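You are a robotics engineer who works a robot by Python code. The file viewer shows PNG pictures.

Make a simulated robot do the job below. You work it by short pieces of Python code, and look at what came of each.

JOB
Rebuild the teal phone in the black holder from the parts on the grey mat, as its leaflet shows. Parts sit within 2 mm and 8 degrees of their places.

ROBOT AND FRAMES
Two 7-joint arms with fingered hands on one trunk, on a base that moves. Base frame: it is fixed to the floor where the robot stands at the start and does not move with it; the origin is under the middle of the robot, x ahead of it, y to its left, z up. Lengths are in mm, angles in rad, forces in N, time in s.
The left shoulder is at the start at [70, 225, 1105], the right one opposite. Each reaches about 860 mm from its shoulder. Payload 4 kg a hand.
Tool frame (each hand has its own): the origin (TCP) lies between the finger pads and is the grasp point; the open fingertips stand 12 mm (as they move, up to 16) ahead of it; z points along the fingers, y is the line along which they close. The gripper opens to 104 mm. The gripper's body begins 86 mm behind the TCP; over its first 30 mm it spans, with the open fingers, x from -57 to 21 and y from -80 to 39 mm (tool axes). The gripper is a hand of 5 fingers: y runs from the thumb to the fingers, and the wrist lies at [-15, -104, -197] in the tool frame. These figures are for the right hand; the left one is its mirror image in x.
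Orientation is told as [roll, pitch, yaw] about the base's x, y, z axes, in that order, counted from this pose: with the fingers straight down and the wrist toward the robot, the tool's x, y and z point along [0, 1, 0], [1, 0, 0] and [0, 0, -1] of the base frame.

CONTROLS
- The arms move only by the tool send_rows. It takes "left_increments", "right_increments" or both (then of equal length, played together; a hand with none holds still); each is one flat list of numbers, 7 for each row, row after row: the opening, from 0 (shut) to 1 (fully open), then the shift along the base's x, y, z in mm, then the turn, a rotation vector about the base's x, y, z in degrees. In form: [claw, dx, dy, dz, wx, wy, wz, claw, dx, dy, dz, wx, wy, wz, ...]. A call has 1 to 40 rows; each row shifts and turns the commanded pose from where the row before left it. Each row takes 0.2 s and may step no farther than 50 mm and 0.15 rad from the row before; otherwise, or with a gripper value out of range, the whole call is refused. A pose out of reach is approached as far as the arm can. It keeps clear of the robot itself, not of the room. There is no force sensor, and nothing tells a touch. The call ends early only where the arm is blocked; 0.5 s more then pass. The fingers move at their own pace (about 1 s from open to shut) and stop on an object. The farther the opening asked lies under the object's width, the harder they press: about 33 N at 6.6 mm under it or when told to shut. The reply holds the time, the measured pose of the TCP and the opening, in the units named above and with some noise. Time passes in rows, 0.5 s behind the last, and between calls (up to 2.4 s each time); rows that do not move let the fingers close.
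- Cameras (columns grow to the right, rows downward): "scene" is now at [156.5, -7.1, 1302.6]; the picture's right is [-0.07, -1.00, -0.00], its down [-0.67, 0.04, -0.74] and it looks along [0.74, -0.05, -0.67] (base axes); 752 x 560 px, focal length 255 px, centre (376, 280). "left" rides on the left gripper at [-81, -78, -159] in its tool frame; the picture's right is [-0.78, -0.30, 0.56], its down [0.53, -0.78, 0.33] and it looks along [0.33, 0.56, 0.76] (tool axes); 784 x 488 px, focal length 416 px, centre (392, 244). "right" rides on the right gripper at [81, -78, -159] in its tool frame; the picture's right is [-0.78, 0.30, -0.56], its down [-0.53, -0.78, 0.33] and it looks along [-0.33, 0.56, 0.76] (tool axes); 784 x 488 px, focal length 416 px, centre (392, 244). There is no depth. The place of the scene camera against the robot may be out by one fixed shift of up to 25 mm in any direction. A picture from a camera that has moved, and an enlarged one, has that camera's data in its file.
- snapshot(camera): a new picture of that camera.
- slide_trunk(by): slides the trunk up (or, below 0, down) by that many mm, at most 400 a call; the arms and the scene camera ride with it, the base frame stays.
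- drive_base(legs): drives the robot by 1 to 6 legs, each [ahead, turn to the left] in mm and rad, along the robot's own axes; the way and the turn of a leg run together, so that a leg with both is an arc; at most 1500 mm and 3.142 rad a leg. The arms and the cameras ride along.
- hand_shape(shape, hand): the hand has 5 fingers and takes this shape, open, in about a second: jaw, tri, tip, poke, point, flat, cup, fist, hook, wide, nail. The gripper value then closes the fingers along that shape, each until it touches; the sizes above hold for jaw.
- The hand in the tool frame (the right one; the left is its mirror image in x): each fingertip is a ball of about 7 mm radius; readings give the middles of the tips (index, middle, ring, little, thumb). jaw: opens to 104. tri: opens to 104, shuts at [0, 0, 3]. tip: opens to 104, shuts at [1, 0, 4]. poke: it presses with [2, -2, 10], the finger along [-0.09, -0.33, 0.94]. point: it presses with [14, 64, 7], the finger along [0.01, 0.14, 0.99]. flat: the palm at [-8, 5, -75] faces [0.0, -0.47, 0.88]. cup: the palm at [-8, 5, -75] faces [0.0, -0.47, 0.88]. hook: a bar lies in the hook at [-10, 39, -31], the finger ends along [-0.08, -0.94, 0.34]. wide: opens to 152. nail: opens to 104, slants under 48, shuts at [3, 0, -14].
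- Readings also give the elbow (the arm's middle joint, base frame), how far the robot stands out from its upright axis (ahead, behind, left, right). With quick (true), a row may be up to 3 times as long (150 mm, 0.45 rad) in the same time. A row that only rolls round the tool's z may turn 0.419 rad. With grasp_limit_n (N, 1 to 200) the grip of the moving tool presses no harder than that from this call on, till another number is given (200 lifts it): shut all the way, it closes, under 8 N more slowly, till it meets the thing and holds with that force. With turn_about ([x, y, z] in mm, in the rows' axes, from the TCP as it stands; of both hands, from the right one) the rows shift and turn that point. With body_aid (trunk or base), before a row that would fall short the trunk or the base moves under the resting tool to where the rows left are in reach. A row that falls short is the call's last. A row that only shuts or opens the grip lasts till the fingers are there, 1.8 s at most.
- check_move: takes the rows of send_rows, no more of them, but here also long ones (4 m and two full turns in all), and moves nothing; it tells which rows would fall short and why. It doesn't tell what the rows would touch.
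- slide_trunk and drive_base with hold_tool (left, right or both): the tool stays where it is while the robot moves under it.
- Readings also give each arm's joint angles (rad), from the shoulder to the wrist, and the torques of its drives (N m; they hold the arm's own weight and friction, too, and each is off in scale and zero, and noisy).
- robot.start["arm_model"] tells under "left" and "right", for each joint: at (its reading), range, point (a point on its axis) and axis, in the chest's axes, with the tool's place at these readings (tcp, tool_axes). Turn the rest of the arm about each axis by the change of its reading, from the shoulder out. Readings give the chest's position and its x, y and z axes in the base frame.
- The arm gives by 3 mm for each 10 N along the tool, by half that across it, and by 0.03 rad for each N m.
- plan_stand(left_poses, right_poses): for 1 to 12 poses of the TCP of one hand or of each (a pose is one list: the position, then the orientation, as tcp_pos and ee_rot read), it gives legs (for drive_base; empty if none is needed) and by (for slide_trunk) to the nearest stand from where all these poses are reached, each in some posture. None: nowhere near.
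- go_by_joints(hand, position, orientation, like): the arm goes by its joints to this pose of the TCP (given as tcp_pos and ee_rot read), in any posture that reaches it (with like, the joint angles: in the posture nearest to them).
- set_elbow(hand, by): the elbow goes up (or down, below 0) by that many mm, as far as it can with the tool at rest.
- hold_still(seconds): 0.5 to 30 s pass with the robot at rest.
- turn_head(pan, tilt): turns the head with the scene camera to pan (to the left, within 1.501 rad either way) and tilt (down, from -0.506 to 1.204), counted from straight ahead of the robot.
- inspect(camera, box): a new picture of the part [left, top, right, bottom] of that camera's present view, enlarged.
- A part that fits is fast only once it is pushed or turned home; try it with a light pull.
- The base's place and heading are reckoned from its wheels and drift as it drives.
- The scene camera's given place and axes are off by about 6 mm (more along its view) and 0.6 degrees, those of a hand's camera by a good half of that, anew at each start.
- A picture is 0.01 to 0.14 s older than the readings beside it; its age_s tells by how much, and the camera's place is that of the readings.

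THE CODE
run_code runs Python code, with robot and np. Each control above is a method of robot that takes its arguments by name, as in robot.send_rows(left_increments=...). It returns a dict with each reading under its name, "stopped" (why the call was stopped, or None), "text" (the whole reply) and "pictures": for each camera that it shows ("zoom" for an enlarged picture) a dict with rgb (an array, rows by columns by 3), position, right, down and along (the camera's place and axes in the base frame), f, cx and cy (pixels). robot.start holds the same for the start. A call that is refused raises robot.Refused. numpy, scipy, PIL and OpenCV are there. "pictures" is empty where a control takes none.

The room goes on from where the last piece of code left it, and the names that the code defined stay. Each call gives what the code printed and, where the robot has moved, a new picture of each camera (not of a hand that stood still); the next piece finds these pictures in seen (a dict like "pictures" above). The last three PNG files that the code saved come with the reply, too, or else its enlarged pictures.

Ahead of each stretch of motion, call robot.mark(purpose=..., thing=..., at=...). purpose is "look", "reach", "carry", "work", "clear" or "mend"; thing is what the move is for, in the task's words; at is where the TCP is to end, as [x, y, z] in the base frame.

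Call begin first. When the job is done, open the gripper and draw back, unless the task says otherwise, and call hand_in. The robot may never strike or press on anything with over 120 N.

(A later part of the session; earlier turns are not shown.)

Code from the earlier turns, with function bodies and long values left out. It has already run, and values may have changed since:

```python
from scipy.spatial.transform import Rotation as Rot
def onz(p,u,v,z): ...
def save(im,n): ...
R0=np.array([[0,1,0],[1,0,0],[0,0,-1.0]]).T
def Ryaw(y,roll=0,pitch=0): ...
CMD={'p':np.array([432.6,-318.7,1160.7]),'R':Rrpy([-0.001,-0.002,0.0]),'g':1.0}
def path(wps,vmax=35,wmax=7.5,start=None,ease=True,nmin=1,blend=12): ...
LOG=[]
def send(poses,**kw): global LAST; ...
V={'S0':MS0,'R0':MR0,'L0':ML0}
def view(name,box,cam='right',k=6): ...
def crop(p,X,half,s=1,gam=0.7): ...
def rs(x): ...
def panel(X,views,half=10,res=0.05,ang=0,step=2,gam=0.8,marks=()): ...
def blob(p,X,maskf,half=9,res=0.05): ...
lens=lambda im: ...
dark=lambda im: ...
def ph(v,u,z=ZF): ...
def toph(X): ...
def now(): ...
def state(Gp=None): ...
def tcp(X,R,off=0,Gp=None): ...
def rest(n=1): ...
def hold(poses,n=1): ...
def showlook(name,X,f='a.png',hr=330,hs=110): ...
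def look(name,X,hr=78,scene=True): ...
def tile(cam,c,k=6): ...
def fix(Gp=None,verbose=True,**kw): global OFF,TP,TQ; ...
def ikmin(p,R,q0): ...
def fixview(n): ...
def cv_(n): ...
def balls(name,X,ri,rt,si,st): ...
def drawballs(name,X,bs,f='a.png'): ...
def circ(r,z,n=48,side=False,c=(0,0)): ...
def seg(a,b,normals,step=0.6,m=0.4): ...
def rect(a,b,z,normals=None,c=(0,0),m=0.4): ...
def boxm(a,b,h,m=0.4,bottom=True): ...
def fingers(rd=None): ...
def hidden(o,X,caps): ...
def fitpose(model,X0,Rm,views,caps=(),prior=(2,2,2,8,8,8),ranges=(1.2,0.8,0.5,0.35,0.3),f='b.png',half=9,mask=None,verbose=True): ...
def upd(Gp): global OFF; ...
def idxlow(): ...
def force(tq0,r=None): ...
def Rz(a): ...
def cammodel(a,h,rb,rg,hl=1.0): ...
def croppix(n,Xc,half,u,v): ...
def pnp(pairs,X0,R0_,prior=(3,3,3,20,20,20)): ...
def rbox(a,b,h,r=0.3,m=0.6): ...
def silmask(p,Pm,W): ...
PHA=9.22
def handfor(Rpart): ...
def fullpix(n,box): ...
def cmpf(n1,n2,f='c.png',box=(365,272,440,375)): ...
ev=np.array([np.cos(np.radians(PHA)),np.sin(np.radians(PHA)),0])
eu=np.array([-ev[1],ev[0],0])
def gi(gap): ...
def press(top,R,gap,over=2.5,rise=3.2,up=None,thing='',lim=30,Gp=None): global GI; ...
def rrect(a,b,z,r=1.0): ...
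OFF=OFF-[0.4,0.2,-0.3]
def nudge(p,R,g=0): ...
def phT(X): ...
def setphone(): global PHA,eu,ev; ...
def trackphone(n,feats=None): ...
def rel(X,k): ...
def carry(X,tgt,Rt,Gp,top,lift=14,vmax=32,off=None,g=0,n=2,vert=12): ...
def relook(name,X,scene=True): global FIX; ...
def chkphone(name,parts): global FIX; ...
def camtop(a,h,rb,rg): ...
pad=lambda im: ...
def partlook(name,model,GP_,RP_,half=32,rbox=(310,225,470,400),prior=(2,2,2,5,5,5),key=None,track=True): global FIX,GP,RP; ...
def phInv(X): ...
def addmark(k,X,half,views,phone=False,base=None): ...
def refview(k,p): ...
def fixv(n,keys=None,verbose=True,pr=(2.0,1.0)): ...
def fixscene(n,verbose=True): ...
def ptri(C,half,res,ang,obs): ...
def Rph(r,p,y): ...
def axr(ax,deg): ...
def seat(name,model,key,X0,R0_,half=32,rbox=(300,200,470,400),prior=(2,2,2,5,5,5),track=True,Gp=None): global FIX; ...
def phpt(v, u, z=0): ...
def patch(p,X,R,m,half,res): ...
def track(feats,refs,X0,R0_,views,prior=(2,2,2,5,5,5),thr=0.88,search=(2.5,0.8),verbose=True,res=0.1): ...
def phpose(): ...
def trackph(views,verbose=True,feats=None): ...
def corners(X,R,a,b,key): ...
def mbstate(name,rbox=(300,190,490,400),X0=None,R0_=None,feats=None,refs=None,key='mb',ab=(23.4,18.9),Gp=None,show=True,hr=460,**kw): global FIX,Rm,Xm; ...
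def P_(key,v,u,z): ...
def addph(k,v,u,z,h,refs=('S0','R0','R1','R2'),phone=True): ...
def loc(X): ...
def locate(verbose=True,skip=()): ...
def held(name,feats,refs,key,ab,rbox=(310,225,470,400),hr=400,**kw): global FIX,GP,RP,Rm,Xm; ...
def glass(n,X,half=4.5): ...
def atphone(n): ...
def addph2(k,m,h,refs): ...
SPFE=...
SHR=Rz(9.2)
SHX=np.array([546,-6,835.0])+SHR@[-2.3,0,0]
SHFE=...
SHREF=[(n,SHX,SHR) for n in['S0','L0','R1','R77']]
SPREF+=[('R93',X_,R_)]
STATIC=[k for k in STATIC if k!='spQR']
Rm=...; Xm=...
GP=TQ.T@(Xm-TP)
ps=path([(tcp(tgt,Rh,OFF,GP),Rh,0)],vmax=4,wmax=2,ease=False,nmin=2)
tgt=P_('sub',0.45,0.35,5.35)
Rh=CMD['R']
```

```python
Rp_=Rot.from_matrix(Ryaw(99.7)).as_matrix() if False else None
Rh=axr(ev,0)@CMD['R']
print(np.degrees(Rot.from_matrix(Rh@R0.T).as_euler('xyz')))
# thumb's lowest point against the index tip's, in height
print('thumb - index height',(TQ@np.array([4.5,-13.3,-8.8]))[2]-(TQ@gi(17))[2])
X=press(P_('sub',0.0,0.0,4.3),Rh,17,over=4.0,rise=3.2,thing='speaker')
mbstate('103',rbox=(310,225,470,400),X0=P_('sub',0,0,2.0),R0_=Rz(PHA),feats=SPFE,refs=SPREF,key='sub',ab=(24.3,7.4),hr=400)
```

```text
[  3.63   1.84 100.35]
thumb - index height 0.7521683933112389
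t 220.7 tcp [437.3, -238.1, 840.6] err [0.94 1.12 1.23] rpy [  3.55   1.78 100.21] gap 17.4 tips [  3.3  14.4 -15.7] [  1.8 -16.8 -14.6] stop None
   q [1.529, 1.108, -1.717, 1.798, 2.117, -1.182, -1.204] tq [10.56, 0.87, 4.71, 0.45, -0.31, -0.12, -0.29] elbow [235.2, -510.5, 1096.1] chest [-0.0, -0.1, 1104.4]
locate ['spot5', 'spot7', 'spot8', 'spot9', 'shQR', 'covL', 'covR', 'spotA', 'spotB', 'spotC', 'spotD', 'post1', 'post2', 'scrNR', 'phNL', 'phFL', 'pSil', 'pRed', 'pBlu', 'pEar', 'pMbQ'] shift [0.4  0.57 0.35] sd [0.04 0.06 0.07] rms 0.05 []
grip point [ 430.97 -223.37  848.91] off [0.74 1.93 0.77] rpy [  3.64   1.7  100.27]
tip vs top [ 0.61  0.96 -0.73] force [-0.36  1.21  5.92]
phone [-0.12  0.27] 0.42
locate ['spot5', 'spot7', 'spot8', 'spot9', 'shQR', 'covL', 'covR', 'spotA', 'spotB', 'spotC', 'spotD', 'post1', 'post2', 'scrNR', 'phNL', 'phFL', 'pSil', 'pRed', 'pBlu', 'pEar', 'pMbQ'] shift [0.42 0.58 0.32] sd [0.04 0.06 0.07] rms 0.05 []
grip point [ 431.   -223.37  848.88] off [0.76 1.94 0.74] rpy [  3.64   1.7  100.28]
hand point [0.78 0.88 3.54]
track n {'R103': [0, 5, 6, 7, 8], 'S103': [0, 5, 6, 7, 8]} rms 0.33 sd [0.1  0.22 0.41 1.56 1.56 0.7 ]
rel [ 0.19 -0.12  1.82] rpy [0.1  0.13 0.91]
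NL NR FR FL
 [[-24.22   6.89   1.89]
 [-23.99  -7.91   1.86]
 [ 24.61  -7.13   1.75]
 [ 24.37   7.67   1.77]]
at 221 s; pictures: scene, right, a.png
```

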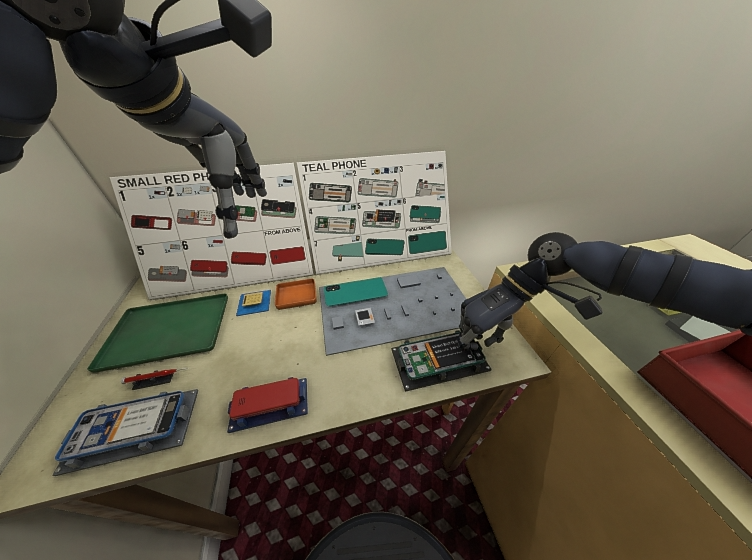

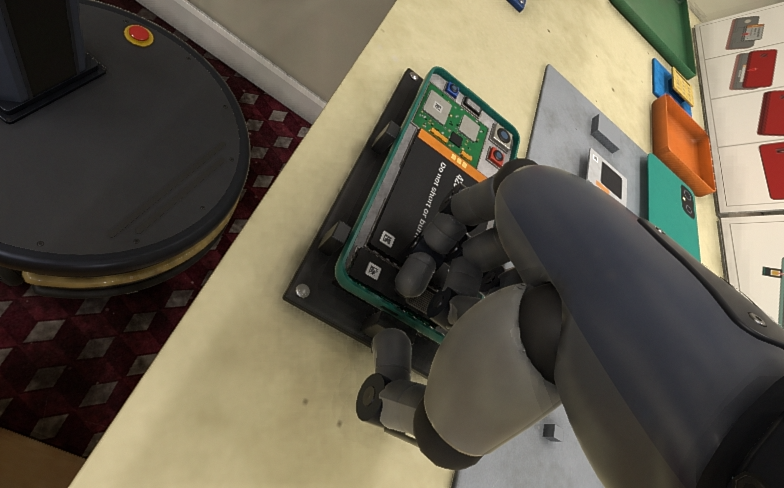

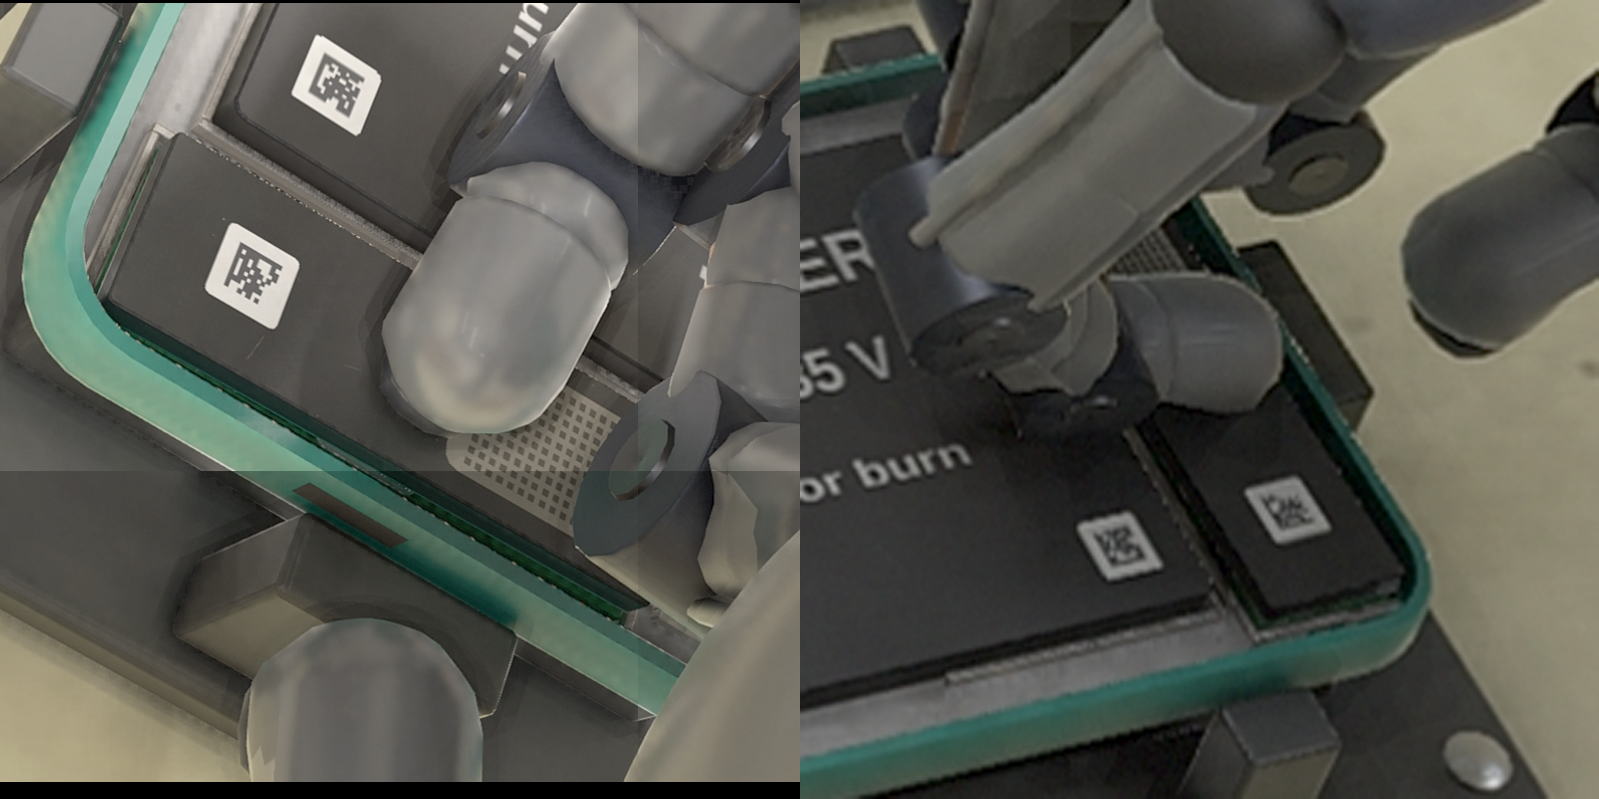

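```python
tq0=np.array(LOG[-2][1]['right_joint torques'])
R=CMD['R']; g=CMD['g']; p=CMD['p'].copy()
send([(p+[0,0,-1.5],R,g),(p+[0,0,-2.8],R,g)]); print('force',force(tq0))
mbstate('104',rbox=(310,225,470,400),X0=Xm,R0_=Rm,feats=SPFE,refs=SPREF,key='sub',ab=(24.3,7.4),hr=400)
```

```text
t 221.4 tcp [437.3, -237.9, 840.1] err [0.94 1.32 3.53] rpy [  3.55   1.49 100.21] gap 17.2 tips [  3.3  14.4 -15.7] [  1.8 -16.8 -14.6] stop None
   q [1.525, 1.108, -1.716, 1.796, 2.119, -1.18, -1.208] tq [9.25, -0.15, 3.24, 0.56, -0.68, -0.1, -0.34] elbow [237.1, -509.5, 1092.6] chest [-0.5, 0.1, 1104.4]
force [-0.37  0.32 10.67]
phone [-0.14  0.26] 0.41
locate ['spot5', 'spot7', 'spot8', 'spot9', 'shQR', 'covL', 'covR', 'spotA', 'spotB', 'spotC', 'spotD', 'post1', 'post2', 'scrNR', 'phNL', 'phFL', 'pSil', 'pRed', 'pBlu', 'pEar', 'pMbQ'] shift [ 0.37 -0.26  0.57] sd [0.04 0.07 0.08] rms 0.06 []
grip point [ 431.   -223.18  848.36] off [0.77 2.13 3.02] rpy [  3.6    1.53 100.22]
hand point [0.86 1.07 3.02]
track n {'R104': [0, 4, 5, 6, 7, 8], 'S104': [0, 5, 6, 7, 8]} rms 0.25 sd [0.05 0.13 0.17 1.48 0.59 0.39]
rel [ 0.27 -0.22  2.01] rpy [-0.31 -0.71  0.58]
NL NR FR FL
 [[-24.1    6.93   1.66]
 [-23.95  -7.86   1.74]
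 [ 24.65  -7.37   2.35]
 [ 24.5    7.43   2.27]]
at 221 s; pictures: scene, a.png
```

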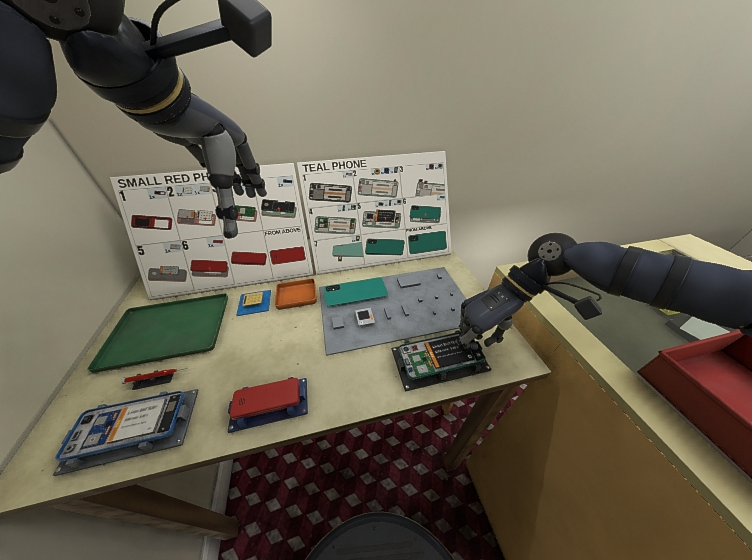

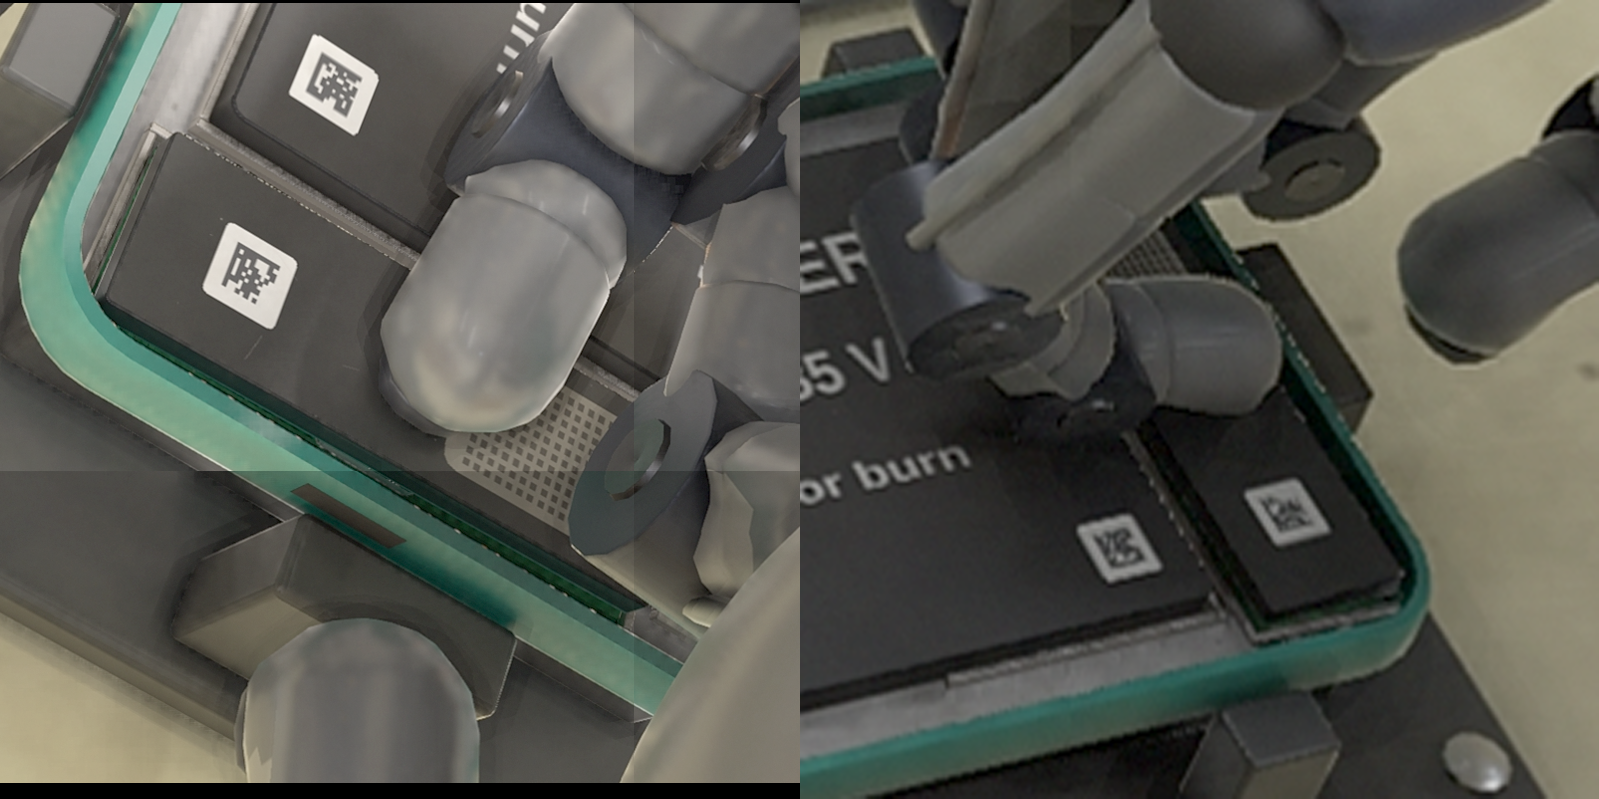

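```python
R=CMD['R']; g=CMD['g']; p=CMD['p'].copy()
end=p+[0,0,20]+14*eu+2*ev
robot.mark(purpose="clear", thing="speaker", at=[float(x) for x in end])
send(hold(path([(p+[0,0,14],R,g),(end,R,30/104)],vmax=12,blend=5),1))
GI=gi(30)
mbstate('105',rbox=(300,225,470,420),X0=P_('sub',0,0,1.8),R0_=Rm,feats=SPFE,refs=SPREF,key='sub',ab=(24.3,7.4),hr=400)
```

```text
t 222.6 tcp [434.8, -225.5, 854.9] err [-1.19 -0.42 -1.67] rpy [  3.72   2.06 100.21] gap 29.6 tips [  2.4  21.8 -13.3] [  2.  -23.  -15.4] stop None
   q [1.548, 1.089, -1.696, 1.826, 2.11, -1.19, -1.141] tq [13.37, -0.38, 6.84, 1.31, 0.49, 0.13, -0.09] elbow [241.5, -508.0, 1098.4] chest [0.1, -0.5, 1104.2]
phone [-0.12  0.32] 0.42
locate ['spot5', 'spot7', 'spot8', 'spot9', 'spotA', 'spotB', 'spotC', 'spotD', 'post1', 'post2', 'scrNR', 'phFL', 'pSil', 'pMbQ'] shift [-1.1   1.48  1.21] sd [0.06 0.06 0.12] rms 0.25 [('phFL', [0.81, 0.98])]
grip point [ 429.46 -203.1   862.34] off [ 0.76  1.68 -2.79] rpy [  3.73   1.93 100.29]
hand point [ 2.65 21.07 17.  ]
track n {'R105': [0, 1, 2, 3, 4, 5, 6, 7, 8, 9], 'S105': [0, 2, 3, 4, 5, 6, 7, 8]} rms 0.36 sd [0.03 0.04 0.05 0.68 0.21 0.09]
rel [ 0.2  -0.07  1.91] rpy [ 0.   -0.03  1.13]
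NL NR FR FL
 [[-24.25   6.84   1.9 ]
 [-23.95  -7.95   1.9 ]
 [ 24.64  -6.99   1.92]
 [ 24.35   7.8    1.92]]
at 223 s; pictures: scene, right, a.png
```

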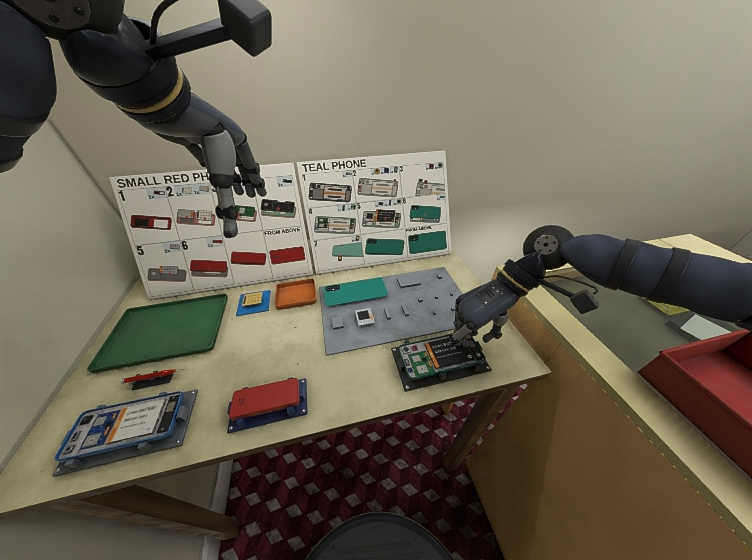

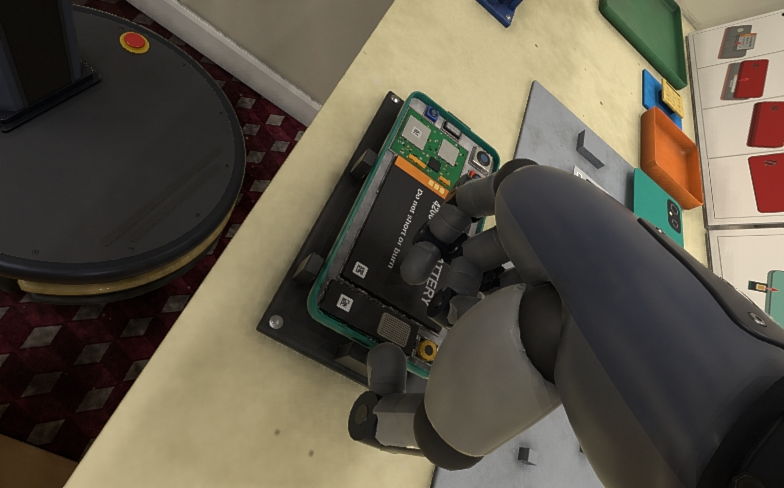

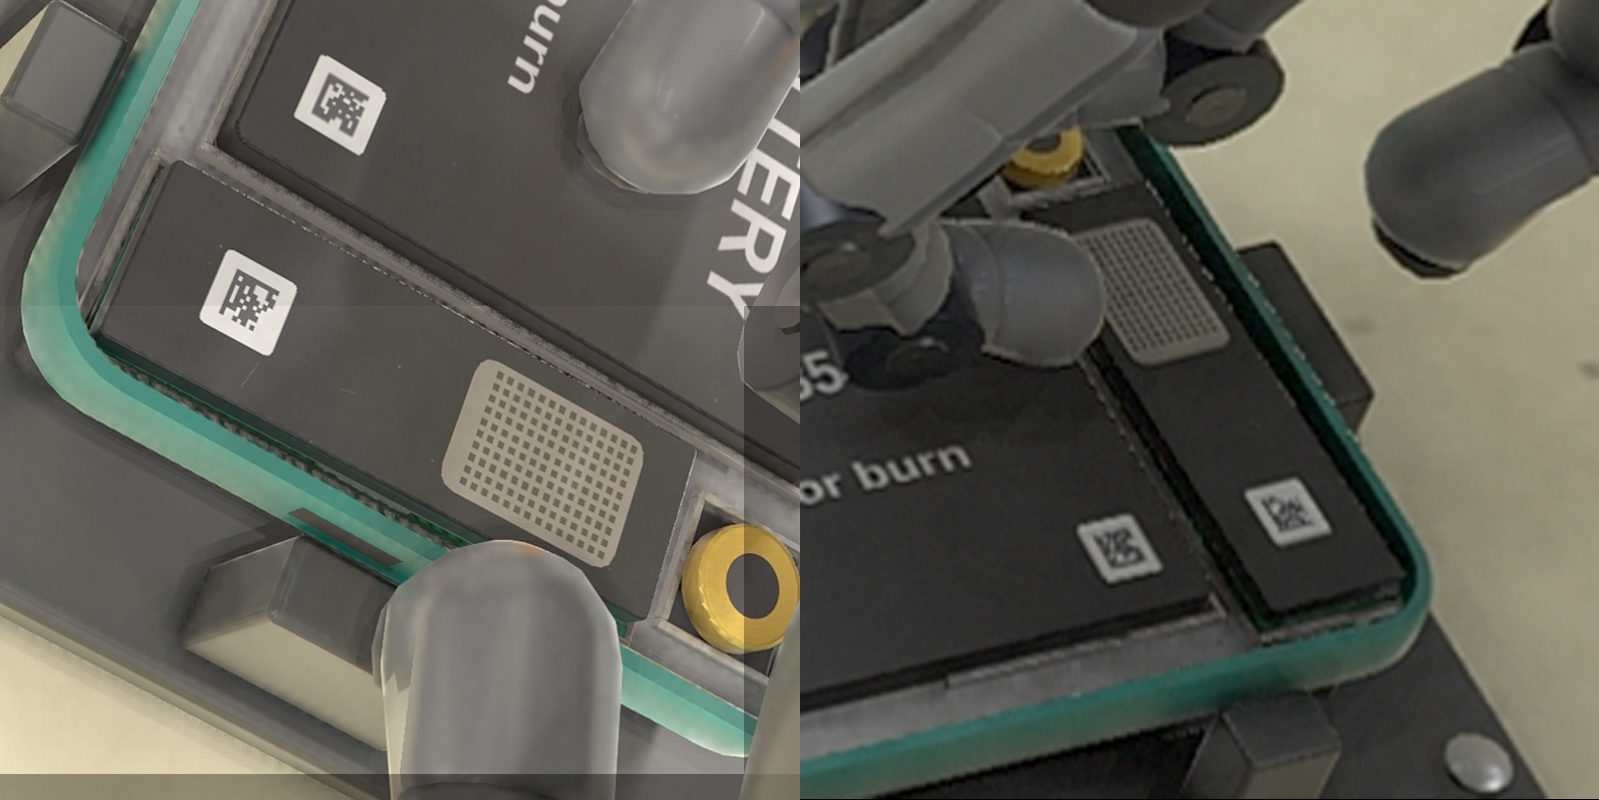

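```python
print(SHX,Rot.from_matrix(SHR).as_euler('xyz',degrees=True),SHFE,[(r[0]) for r in SHREF])
m=view('Llf',[290,145,460,280],'scene')
save((255*(m['rgb']/255.)**0.9).astype(np.uint8),'a.png')
m=view('S106',[315,260,470,360],'scene'); save((255*(m['rgb']/255.)**0.8).astype(np.uint8),'b.png')
print(list(V.keys()))
```

```text
[543.73  -6.37 835.  ] [0.  0.  9.2] [((-17, 11.1, 1.6), 3.4), ((16.3, 14.3, 1.6), 2.6), ((16.3, -10, 1.6), 2.6), ((-8.2, 14.3, 1.6), 2.6), ((-8.2, -10, 1.6), 2.4), ((1.6, -14.4, 1.6), 3.2), ((-13.6, -14.4, 1.6), 3.2), ((-18.5, 12.6, 1.6), 2), ((-15.5, 9.6, 1.6), 2)] ['S0', 'L0', 'R1', 'R77']
['S0', 'R0', 'L0', 'R1', 'R2', 'S2', 'R3', 'S3', 'R4', 'S4', 'R5', 'S5', 'R6', 'S6', 'R7', 'S7', 'R8', 'S8', 'R9', 'S9', 'R10', 'S10', 'R11', 'S11', 'R12', 'S12', 'R13', 'S13', 'R14', 'S14', 'R15', 'S15', 'R16', 'S16', 'R17', 'S17', 'R18', 'S18', 'S19', 'R20', 'S20', 'R21', 'S21', 'R22', 'S22', 'R23', 'S23', 'R24', 'R25', 'R26', 'R27', 'R28', 'S28', 'S28p', 'R29', 'S29', 'R30', 'S30', 'R31', 'S31', 'R32', 'S32', 'R33', 'R34', 'R35', 'S36p', 'R36', 'S36', 'S37', 'R38', 'S38', 'R39', 'S39', 'R40', 'S40', 'R41', 'S41', 'S42', 'R42', 'R43', 'S43', 'S44p', 'R44', 'S44', 'R45', 'R46', 'S46', 'R47', 'S47', 'R48', 'S48', 'R49', 'S49', 'R50', 'S50', 'S51', 'R51', 'R51b', 'R52', 'S52', 'L52', 'R52k', 'R53', 'S53', 'R54', 'S54', 'R55', 'S55', 'S56', 'R56', 'R56t', 'S57', 'R57', 'S58', 'R58', 'S59', 'R59', 'S60', 'R60', 'S61', 'R61', 'R61b', 'S62', 'R62', 'S63', 'R63', 'S64', 'R64', 'S65', 'R65', 'S66', 'R66', 'S67', 'R67', 'S68', 'R68', 'R69', 'S69', 'R70', 'R71', 'S72', 'R72', 'S73', 'R73', 'S74', 'R74', 'S75', 'R75', 'R75b', 'S75b', 'S76', 'R76', 'R77', 'S77', 'S78', 'R79', 'S79', 'R80', 'S80', 'S81', 'R82', 'S82', 'R83', 'S83', 'S84', 'R84', 'S85', 'R85', 'S86', 'R86',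 'S87', 'R87', 'S88', 'R88', 'S89', 'R89', 'S90', 'R90', 'S91', 'R91', 'S92', 'R92', 'R93', 'S93', 'R94', 'S94', 'S94p', 'R95', 'S95', 'R96', 'S96', 'S97', 'R97', 'S98', 'R98', 'S99', 'R99', 'S100', 'R100', 'S101', 'R101', 'S102', 'R102', 'S103', 'R103', 'S104', 'R104', 'S105', 'R105', 'Llf', 'S106']
at 223 s; pictures: a.png, b.png
```

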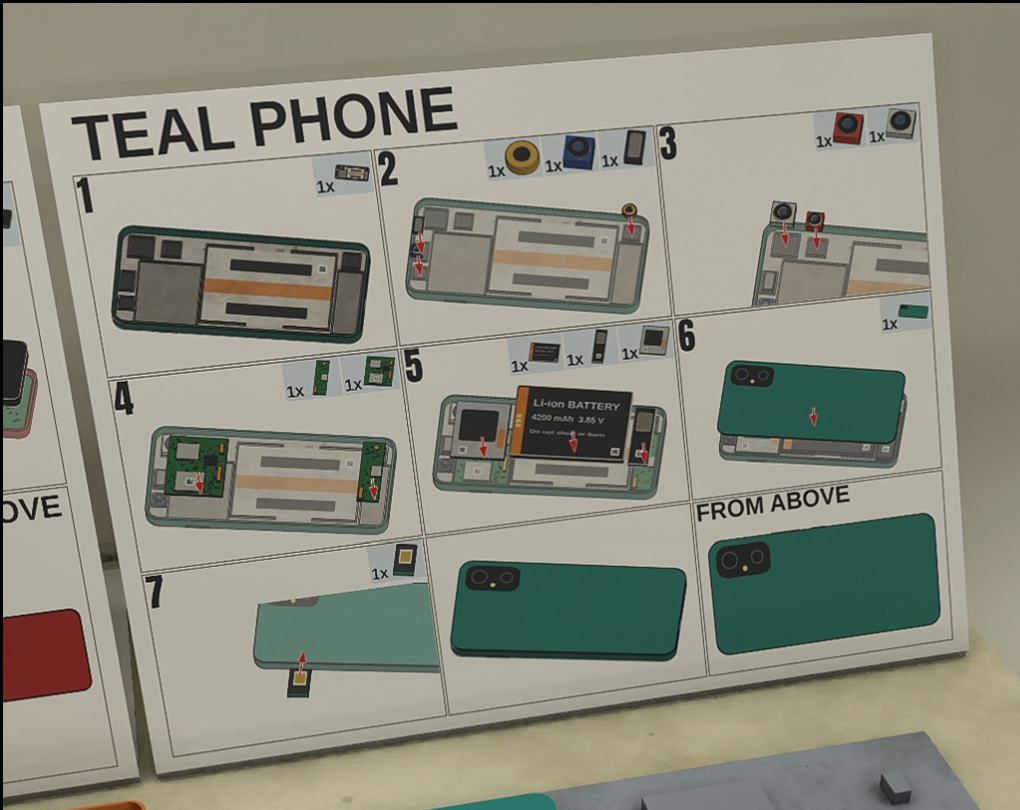

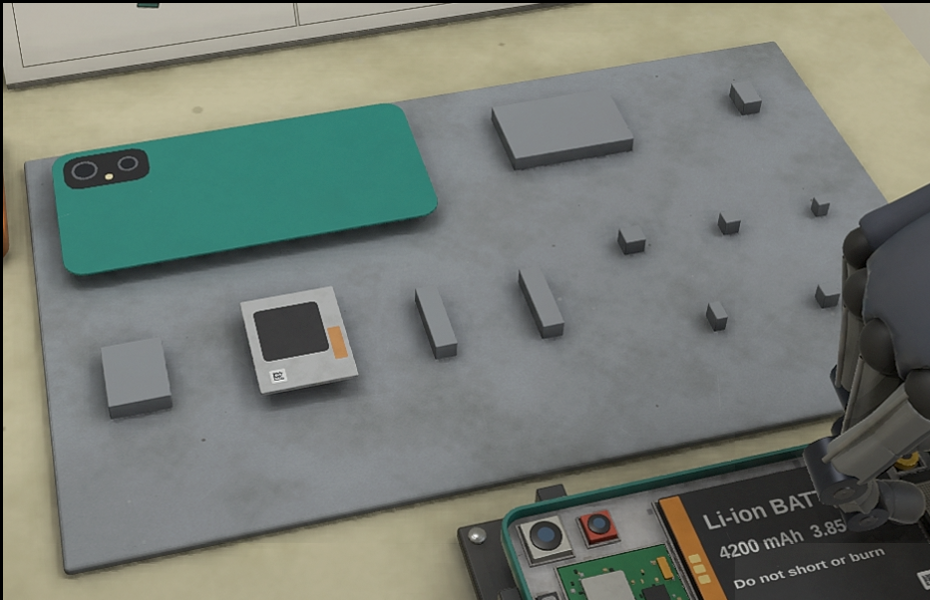

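```python
FIX=STATIC; fixscene('S106')
p=cv_('S106')
for px in [(101,347),(160,338),(171,394),(110,404),(415,290),(437,287),(457,343),(436,347)]:
    X=onz(p,*px,835); print(px,X,Rz(9.2).T@(X-SHX))
for c,r in LOG:
    gp=r.get('right_finger_gap')
    if gp and 30<gp<45 and r['right_shape']=='nail':
        print(r['time_s'],np.round(c['p'],1),round(c['g']*104,1),r['right_tcp_pos'],np.round(np.degrees(r['right_ee_rot']),1),gp,r['right_fingertips'][0],r['right_fingertips'][4])
```

```text
S106 marks ['spot1', 'spot2', 'spot3', 'spot5', 'spot6', 'shQR', 'shO', 'covL', 'covR'] x [ 0.49  0.24  0.21 -0.14  0.27 -0.17] rms 0.24
(101, 347) [546.34  70.76 835.  ] [14.91 75.72  0.  ]
(160, 338) [549.12  47.87 835.  ] [14.   52.68  0.  ]
(171, 394) [521.03  42.89 835.  ] [-14.53  52.25   0.  ]
(110, 404) [518.07  65.75 835.  ] [-13.8   75.29   0.  ]
(415, 290) [566.39 -54.36 835.  ] [ 14.7 -51.    0. ]
(437, 287) [567.31 -63.4  835.  ] [ 14.16 -60.07   0.  ]
(457, 343) [537.45 -68.08 835.  ] [-16.07 -59.91   0.  ]
(436, 347) [536.08 -59.69 835.  ] [-16.08 -51.41   0.  ]
100.9 [540.8  55.6 834.6] 41.0 [541.2, 54.2, 833.5] [ 0.   0.1 98.9] 41.0 [2.3, 27.7, -13.9] [1.8, -27.8, -15.6]
101.9 [540.8  56.6 826.1] 41.0 [541.5, 54.6, 825.0] [ 0.1 -0.1 99.3] 41.0 [2.3, 27.7, -13.9] [1.8, -27.8, -15.6]
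103.2 [540.8  56.6 826.1] 0 [541.1, 54.2, 827.3] [ 0.1 -0.1 99.3] 33.0 [1.5, 22.3, -14.4] [1.6, -25.5, -14.8]
104.2 [540.8  56.6 838.1] 0.0 [541.6, 55.9, 837.2] [ 0.1 -0.1 99.3] 32.9 [1.5, 22.3, -14.4] [1.6, -25.5, -14.8]
107.7 [ 412.3 -110.3  849.3] 0.0 [412.3, -111.4, 849.4] [ 3.4  1.3 99.5] 31.2 [1.6, 22.9, -13.1] [1.6, -25.5, -14.8]
109.2 [ 411.7 -109.3  842.1] 0.0 [411.5, -110.1, 840.2] [ 5.9 -2.5 98.4] 31.1 [1.6, 22.9, -13.1] [1.6, -25.5, -14.8]
109.7 [ 411.  -109.7  842.2] 0 [412.6, -111.9, 840.3] [ 5.9 -2.5 98.4] 31.1 [1.6, 22.9, -13.1] [1.6, -25.5, -14.8]
111.6 [ 411.  -108.8  842.4] 40.0 [411.2, -109.9, 842.3] [ 5.9 -2.5 98.4] 40.3 [1.2, 26.5, -13.9] [2.2, -27.8, -15.2]
113.6 [ 406.9 -137.5  839.3] 40.0 [407.6, -139.0, 840.4] [-0.1  3.  98.3] 40.3 [1.8, 26.3, -15.0] [2.2, -27.8, -15.2]
114.5 [ 404.2 -137.9  841. ] 40.0 [406.0, -138.4, 842.2] [-0.2  2.8 98.3] 40.3 [0.8, 27.3, -13.7] [2.2, -27.8, -15.2]
115.6 [ 401.2 -138.4  841. ] 40.0 [402.8, -139.4, 841.8] [-0.2  2.8 98.2] 40.4 [1.3, 27.0, -12.8] [2.2, -27.8, -15.2]
116.9 [ 414.6 -139.9  841. ] 40.0 [413.5, -140.7, 840.7] [ 0.1  3.  98.5] 41.0 [1.9, 27.3, -13.9] [2.2, -27.8, -15.2]
118.1 [ 411.7 -137.1  840.6] 40.0 [411.8, -138.1, 840.8] [ 0.   3.1 98.3] 39.6 [1.9, 26.0, -13.4] [2.2, -27.8, -15.2]
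119.4 [ 407.6 -137.2  840.3] 40.0 [409.2, -137.1, 840.9] [-0.1  2.8 98.1] 41.6 [0.8, 28.0, -13.9] [2.2, -27.8, -15.2]
121.1 [ 398.6 -114.7  843.1] 40.0 [397.6, -116.2, 842.3] [ 0.2 -7.  99.3] 41.0 [0.4, 27.6, -13.2] [2.2, -27.8, -15.2]
122.2 [ 396.6 -109.7  842.6] 40.0 [396.5, -111.1, 841.8] [ 0.2 -7.  99.3] 41.0 [0.4, 27.6, -13.2] [2.2, -27.8, -15.2]
124.8 [407.7 -85.7 841. ] 40.0 [408.8, -86.6, 842.2] [ 0.2 -6.9 99.3] 40.9 [0.4, 27.6, -13.2] [1.4, -27.7, -14.6]
at 223 s; pictures: none, as the robot has not moved
```

```python
GS=np.array([2.6,-1.5,-10.0]); Rs=Ryaw(99.2); g=41/104
off=np.array([0.6,0.2,-1.5])
hov=tcp(SHX+[0,0,9],Rs,off,GS)
robot.mark(purpose="reach", thing="shield", at=[float(x) for x in tcp(SHX,Rs,off,GS)])
ps=path([(CMD['p']+[14,22,8],CMD['R'],g),(np.r_[hov[:2]-[6,12],hov[2]+20],Rs,g),(hov,Rs,g)],vmax=36,blend=12)
send(hold(ps,2),grasp_limit_n=5)
def shl(name,X0,R0_,Gp,rbox=(290,190,490,400),sbox=(335,285,410,350),hr=500):
    global FIX,Xm,Rm
    FIX=[k for k in STATIC if k not in('shQR','shO')]
    view('S'+name,[315,260,470,360],'scene'); fixscene('S'+name,False)
    X=fix(Gp); view('R'+name,list(rbox)); fixview('R'+name)
    Xm,Rm=track(SHFE,SHREF,X0,R0_,['R'+name,'S'+name])
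    print('shield',Xm,Rot.from_matrix(Rm).as_euler('xyz',degrees=True),'in tool',TQ.T@(Xm-TP),'tool rpy',Rot.from_matrix((TQ@Ryaw(99.2).T@SHR).T@Rm).as_euler('xyz',degrees=True))
    a=crop(cv_('R'+name),Xm,hr,1.0,0.8)[0]; b=crop(cv_('S'+name),Xm,int(hr/3.3),3.3,0.8)[0]
    h=max(a.shape[0],b.shape[0]); pad=lambda im:np.pad(im,((0,h-im.shape[0]),(0,0),(0,0))); save(np.hstack([pad(a),pad(b)]),'a.png')
shl('107',SHX,SHR,GS)
```

```text
t 225.2 tcp [546.2, -4.9, 834.5] err [ 0.74 -0.23 -1.  ] rpy [ 0.06  0.17 99.29] gap 40.9 tips [  1.6  26.7 -14.6] [  1.9 -28.2 -15.5] stop None
   q [1.499, 0.414, -1.688, 1.339, 2.075, -1.005, -0.997] tq [19.44, 0.22, 6.43, 1.39, 0.32, 0.34, -0.08] elbow [380.5, -338.8, 1079.7] chest [-0.5, -0.1, 1106.2]
locate ['spot5', 'spot7', 'spotA', 'spotB', 'spotC', 'spotD'] shift [-1.49  1.36  1.33] sd [0.09 0.16 0.27] rms 0.01 []
grip point [544.11  -5.97 844.14] off [ 0.98  0.6  -1.36] rpy [ 0.1   0.14 99.33]
track n {'R107': [0, 1, 2, 3, 4, 6, 7, 8], 'S107': [0, 1, 2, 3, 4, 5, 6, 7, 8]} rms 0.29 sd [0.04 0.04 0.07 0.21 0.17 0.1 ]
shield [543.77  -6.33 834.92] [ 0.12 -0.06  9.22] in tool [ 2.98 -1.78 -0.77] tool rpy [ 0.26 -0.16 -0.1 ]
at 225 s; pictures: scene, right, a.png
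```

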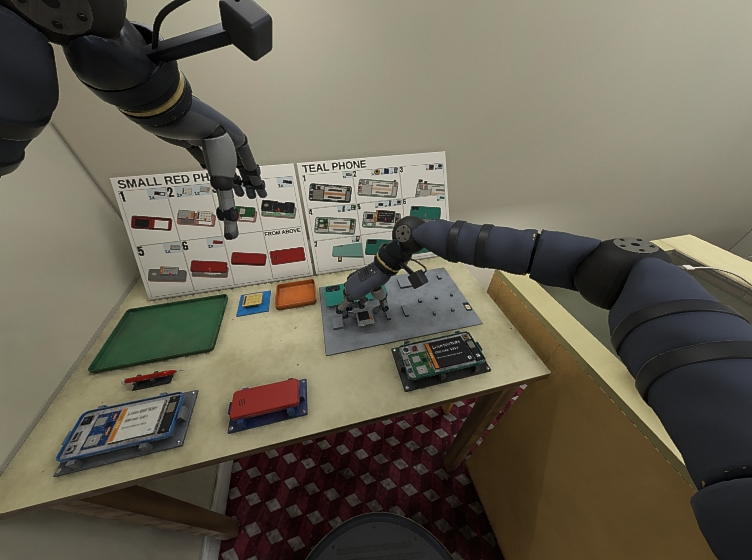

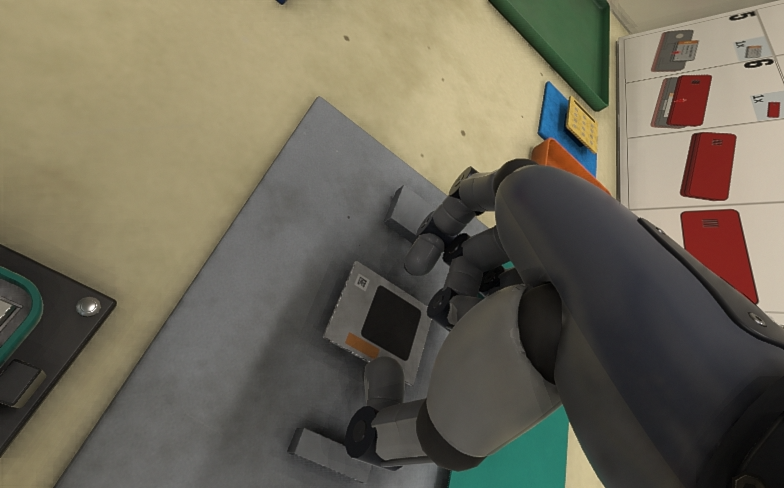

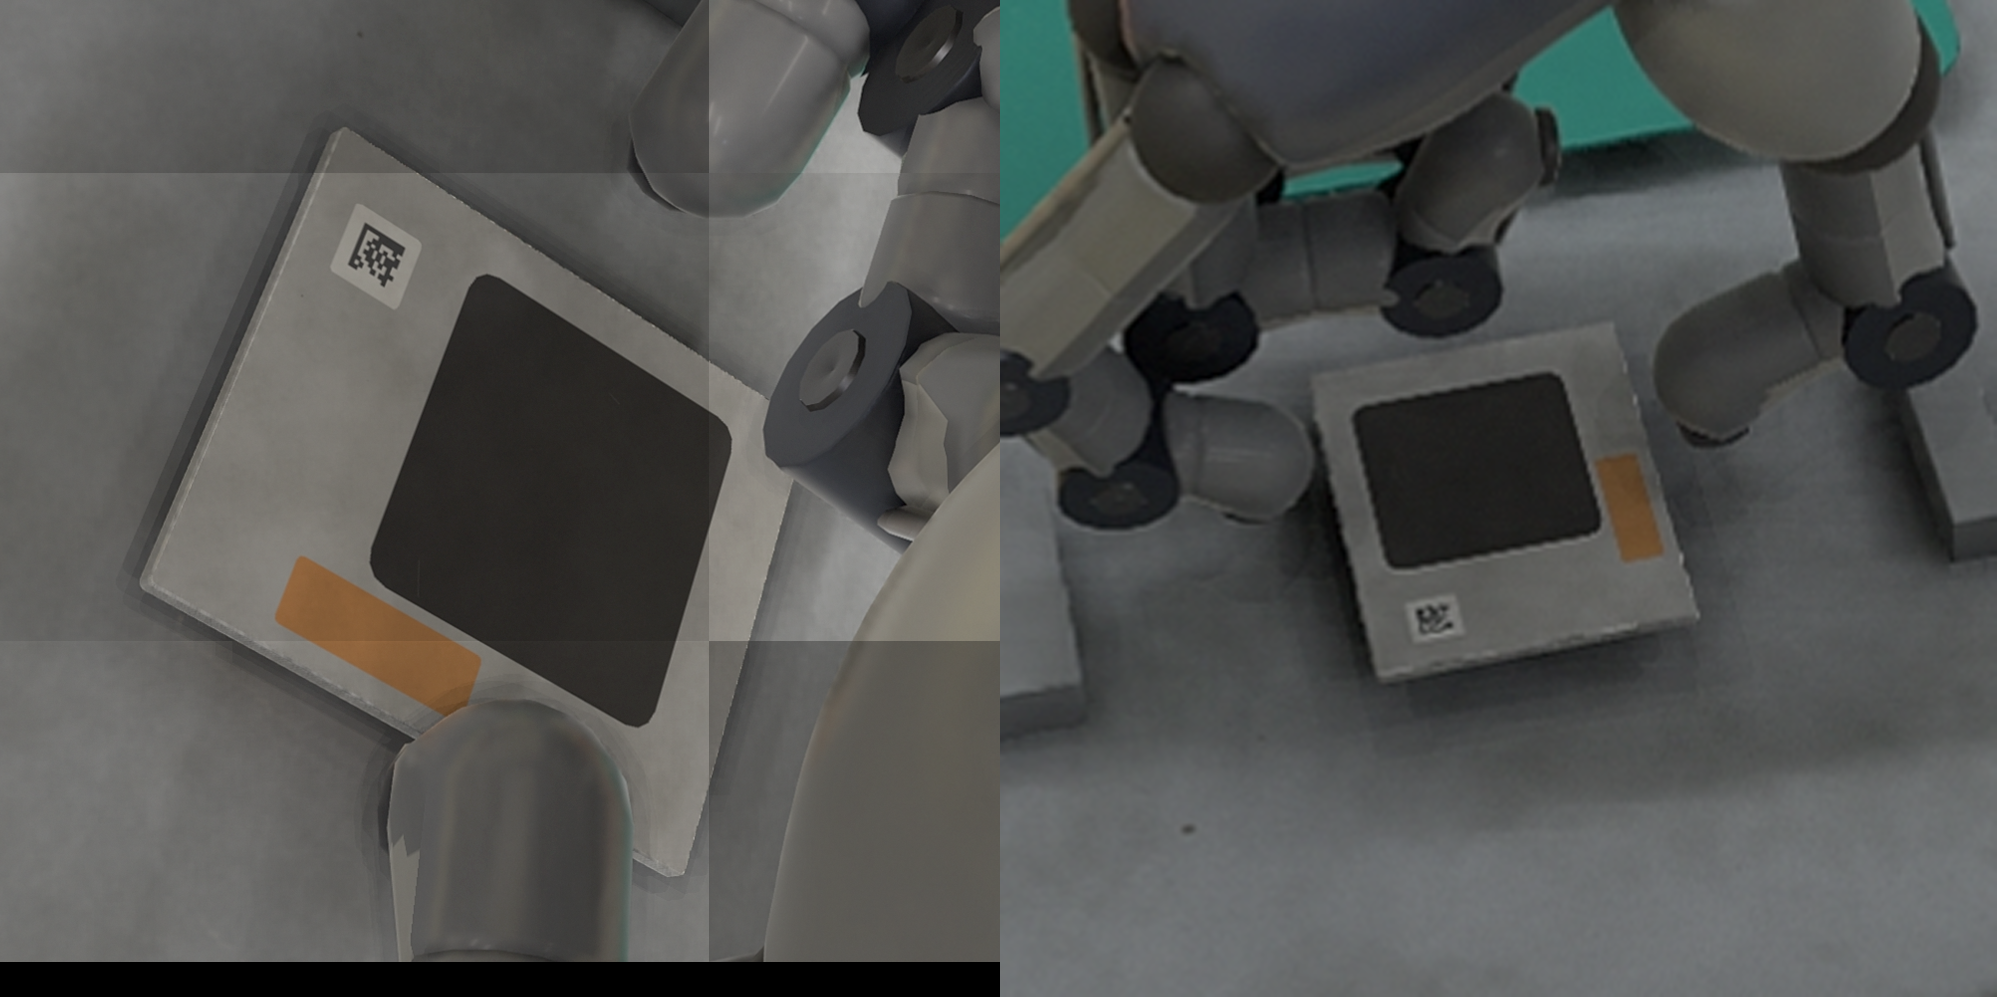

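```python
X=upd(GS); tg=SHX.copy(); tg[2]=835.0
ps=path([(tcp(tg,Rs,OFF,GS),Rs,g)],vmax=5,blend=1)
send(hold(ps,1))
shl('108',SHX,SHR,GS)
```

```text
t 226.2 tcp [546.3, -5.8, 824.6] err [ 1.23 -0.73 -1.76] rpy [-0.06  0.17 99.24] gap 40.9 tips [  1.6  26.7 -14.6] [  1.9 -28.2 -15.5] stop None
   q [1.482, 0.41, -1.688, 1.333, 2.066, -0.995, -1.005] tq [18.59, -0.72, 6.8, 0.78, 0.37, 0.2, -0.19] elbow [376.5, -338.7, 1075.2] chest [-0.6, -0.1, 1106.2]
locate ['spot7', 'spotA', 'spotB', 'spotC', 'spotD'] shift [-1.4   0.3   0.47] sd [0.14 0.19 0.26] rms 0.01 []
grip point [543.93  -5.91 834.42] off [ 1.18  1.06 -1.94] rpy [ 0.05  0.12 99.28]
track n {'R108': [0, 2, 3, 4, 6, 7, 8], 'S108': [0, 1, 2, 3, 4, 6, 7, 8]} rms 0.33 sd [0.04 0.04 0.08 0.27 0.23 0.12]
shield [543.78  -6.32 834.95] [ 0.11 -0.17  9.25] in tool [  2.81  -1.88 -10.54] tool rpy [ 0.22 -0.22 -0.03]
at 226 s; pictures: scene, right, a.png
```

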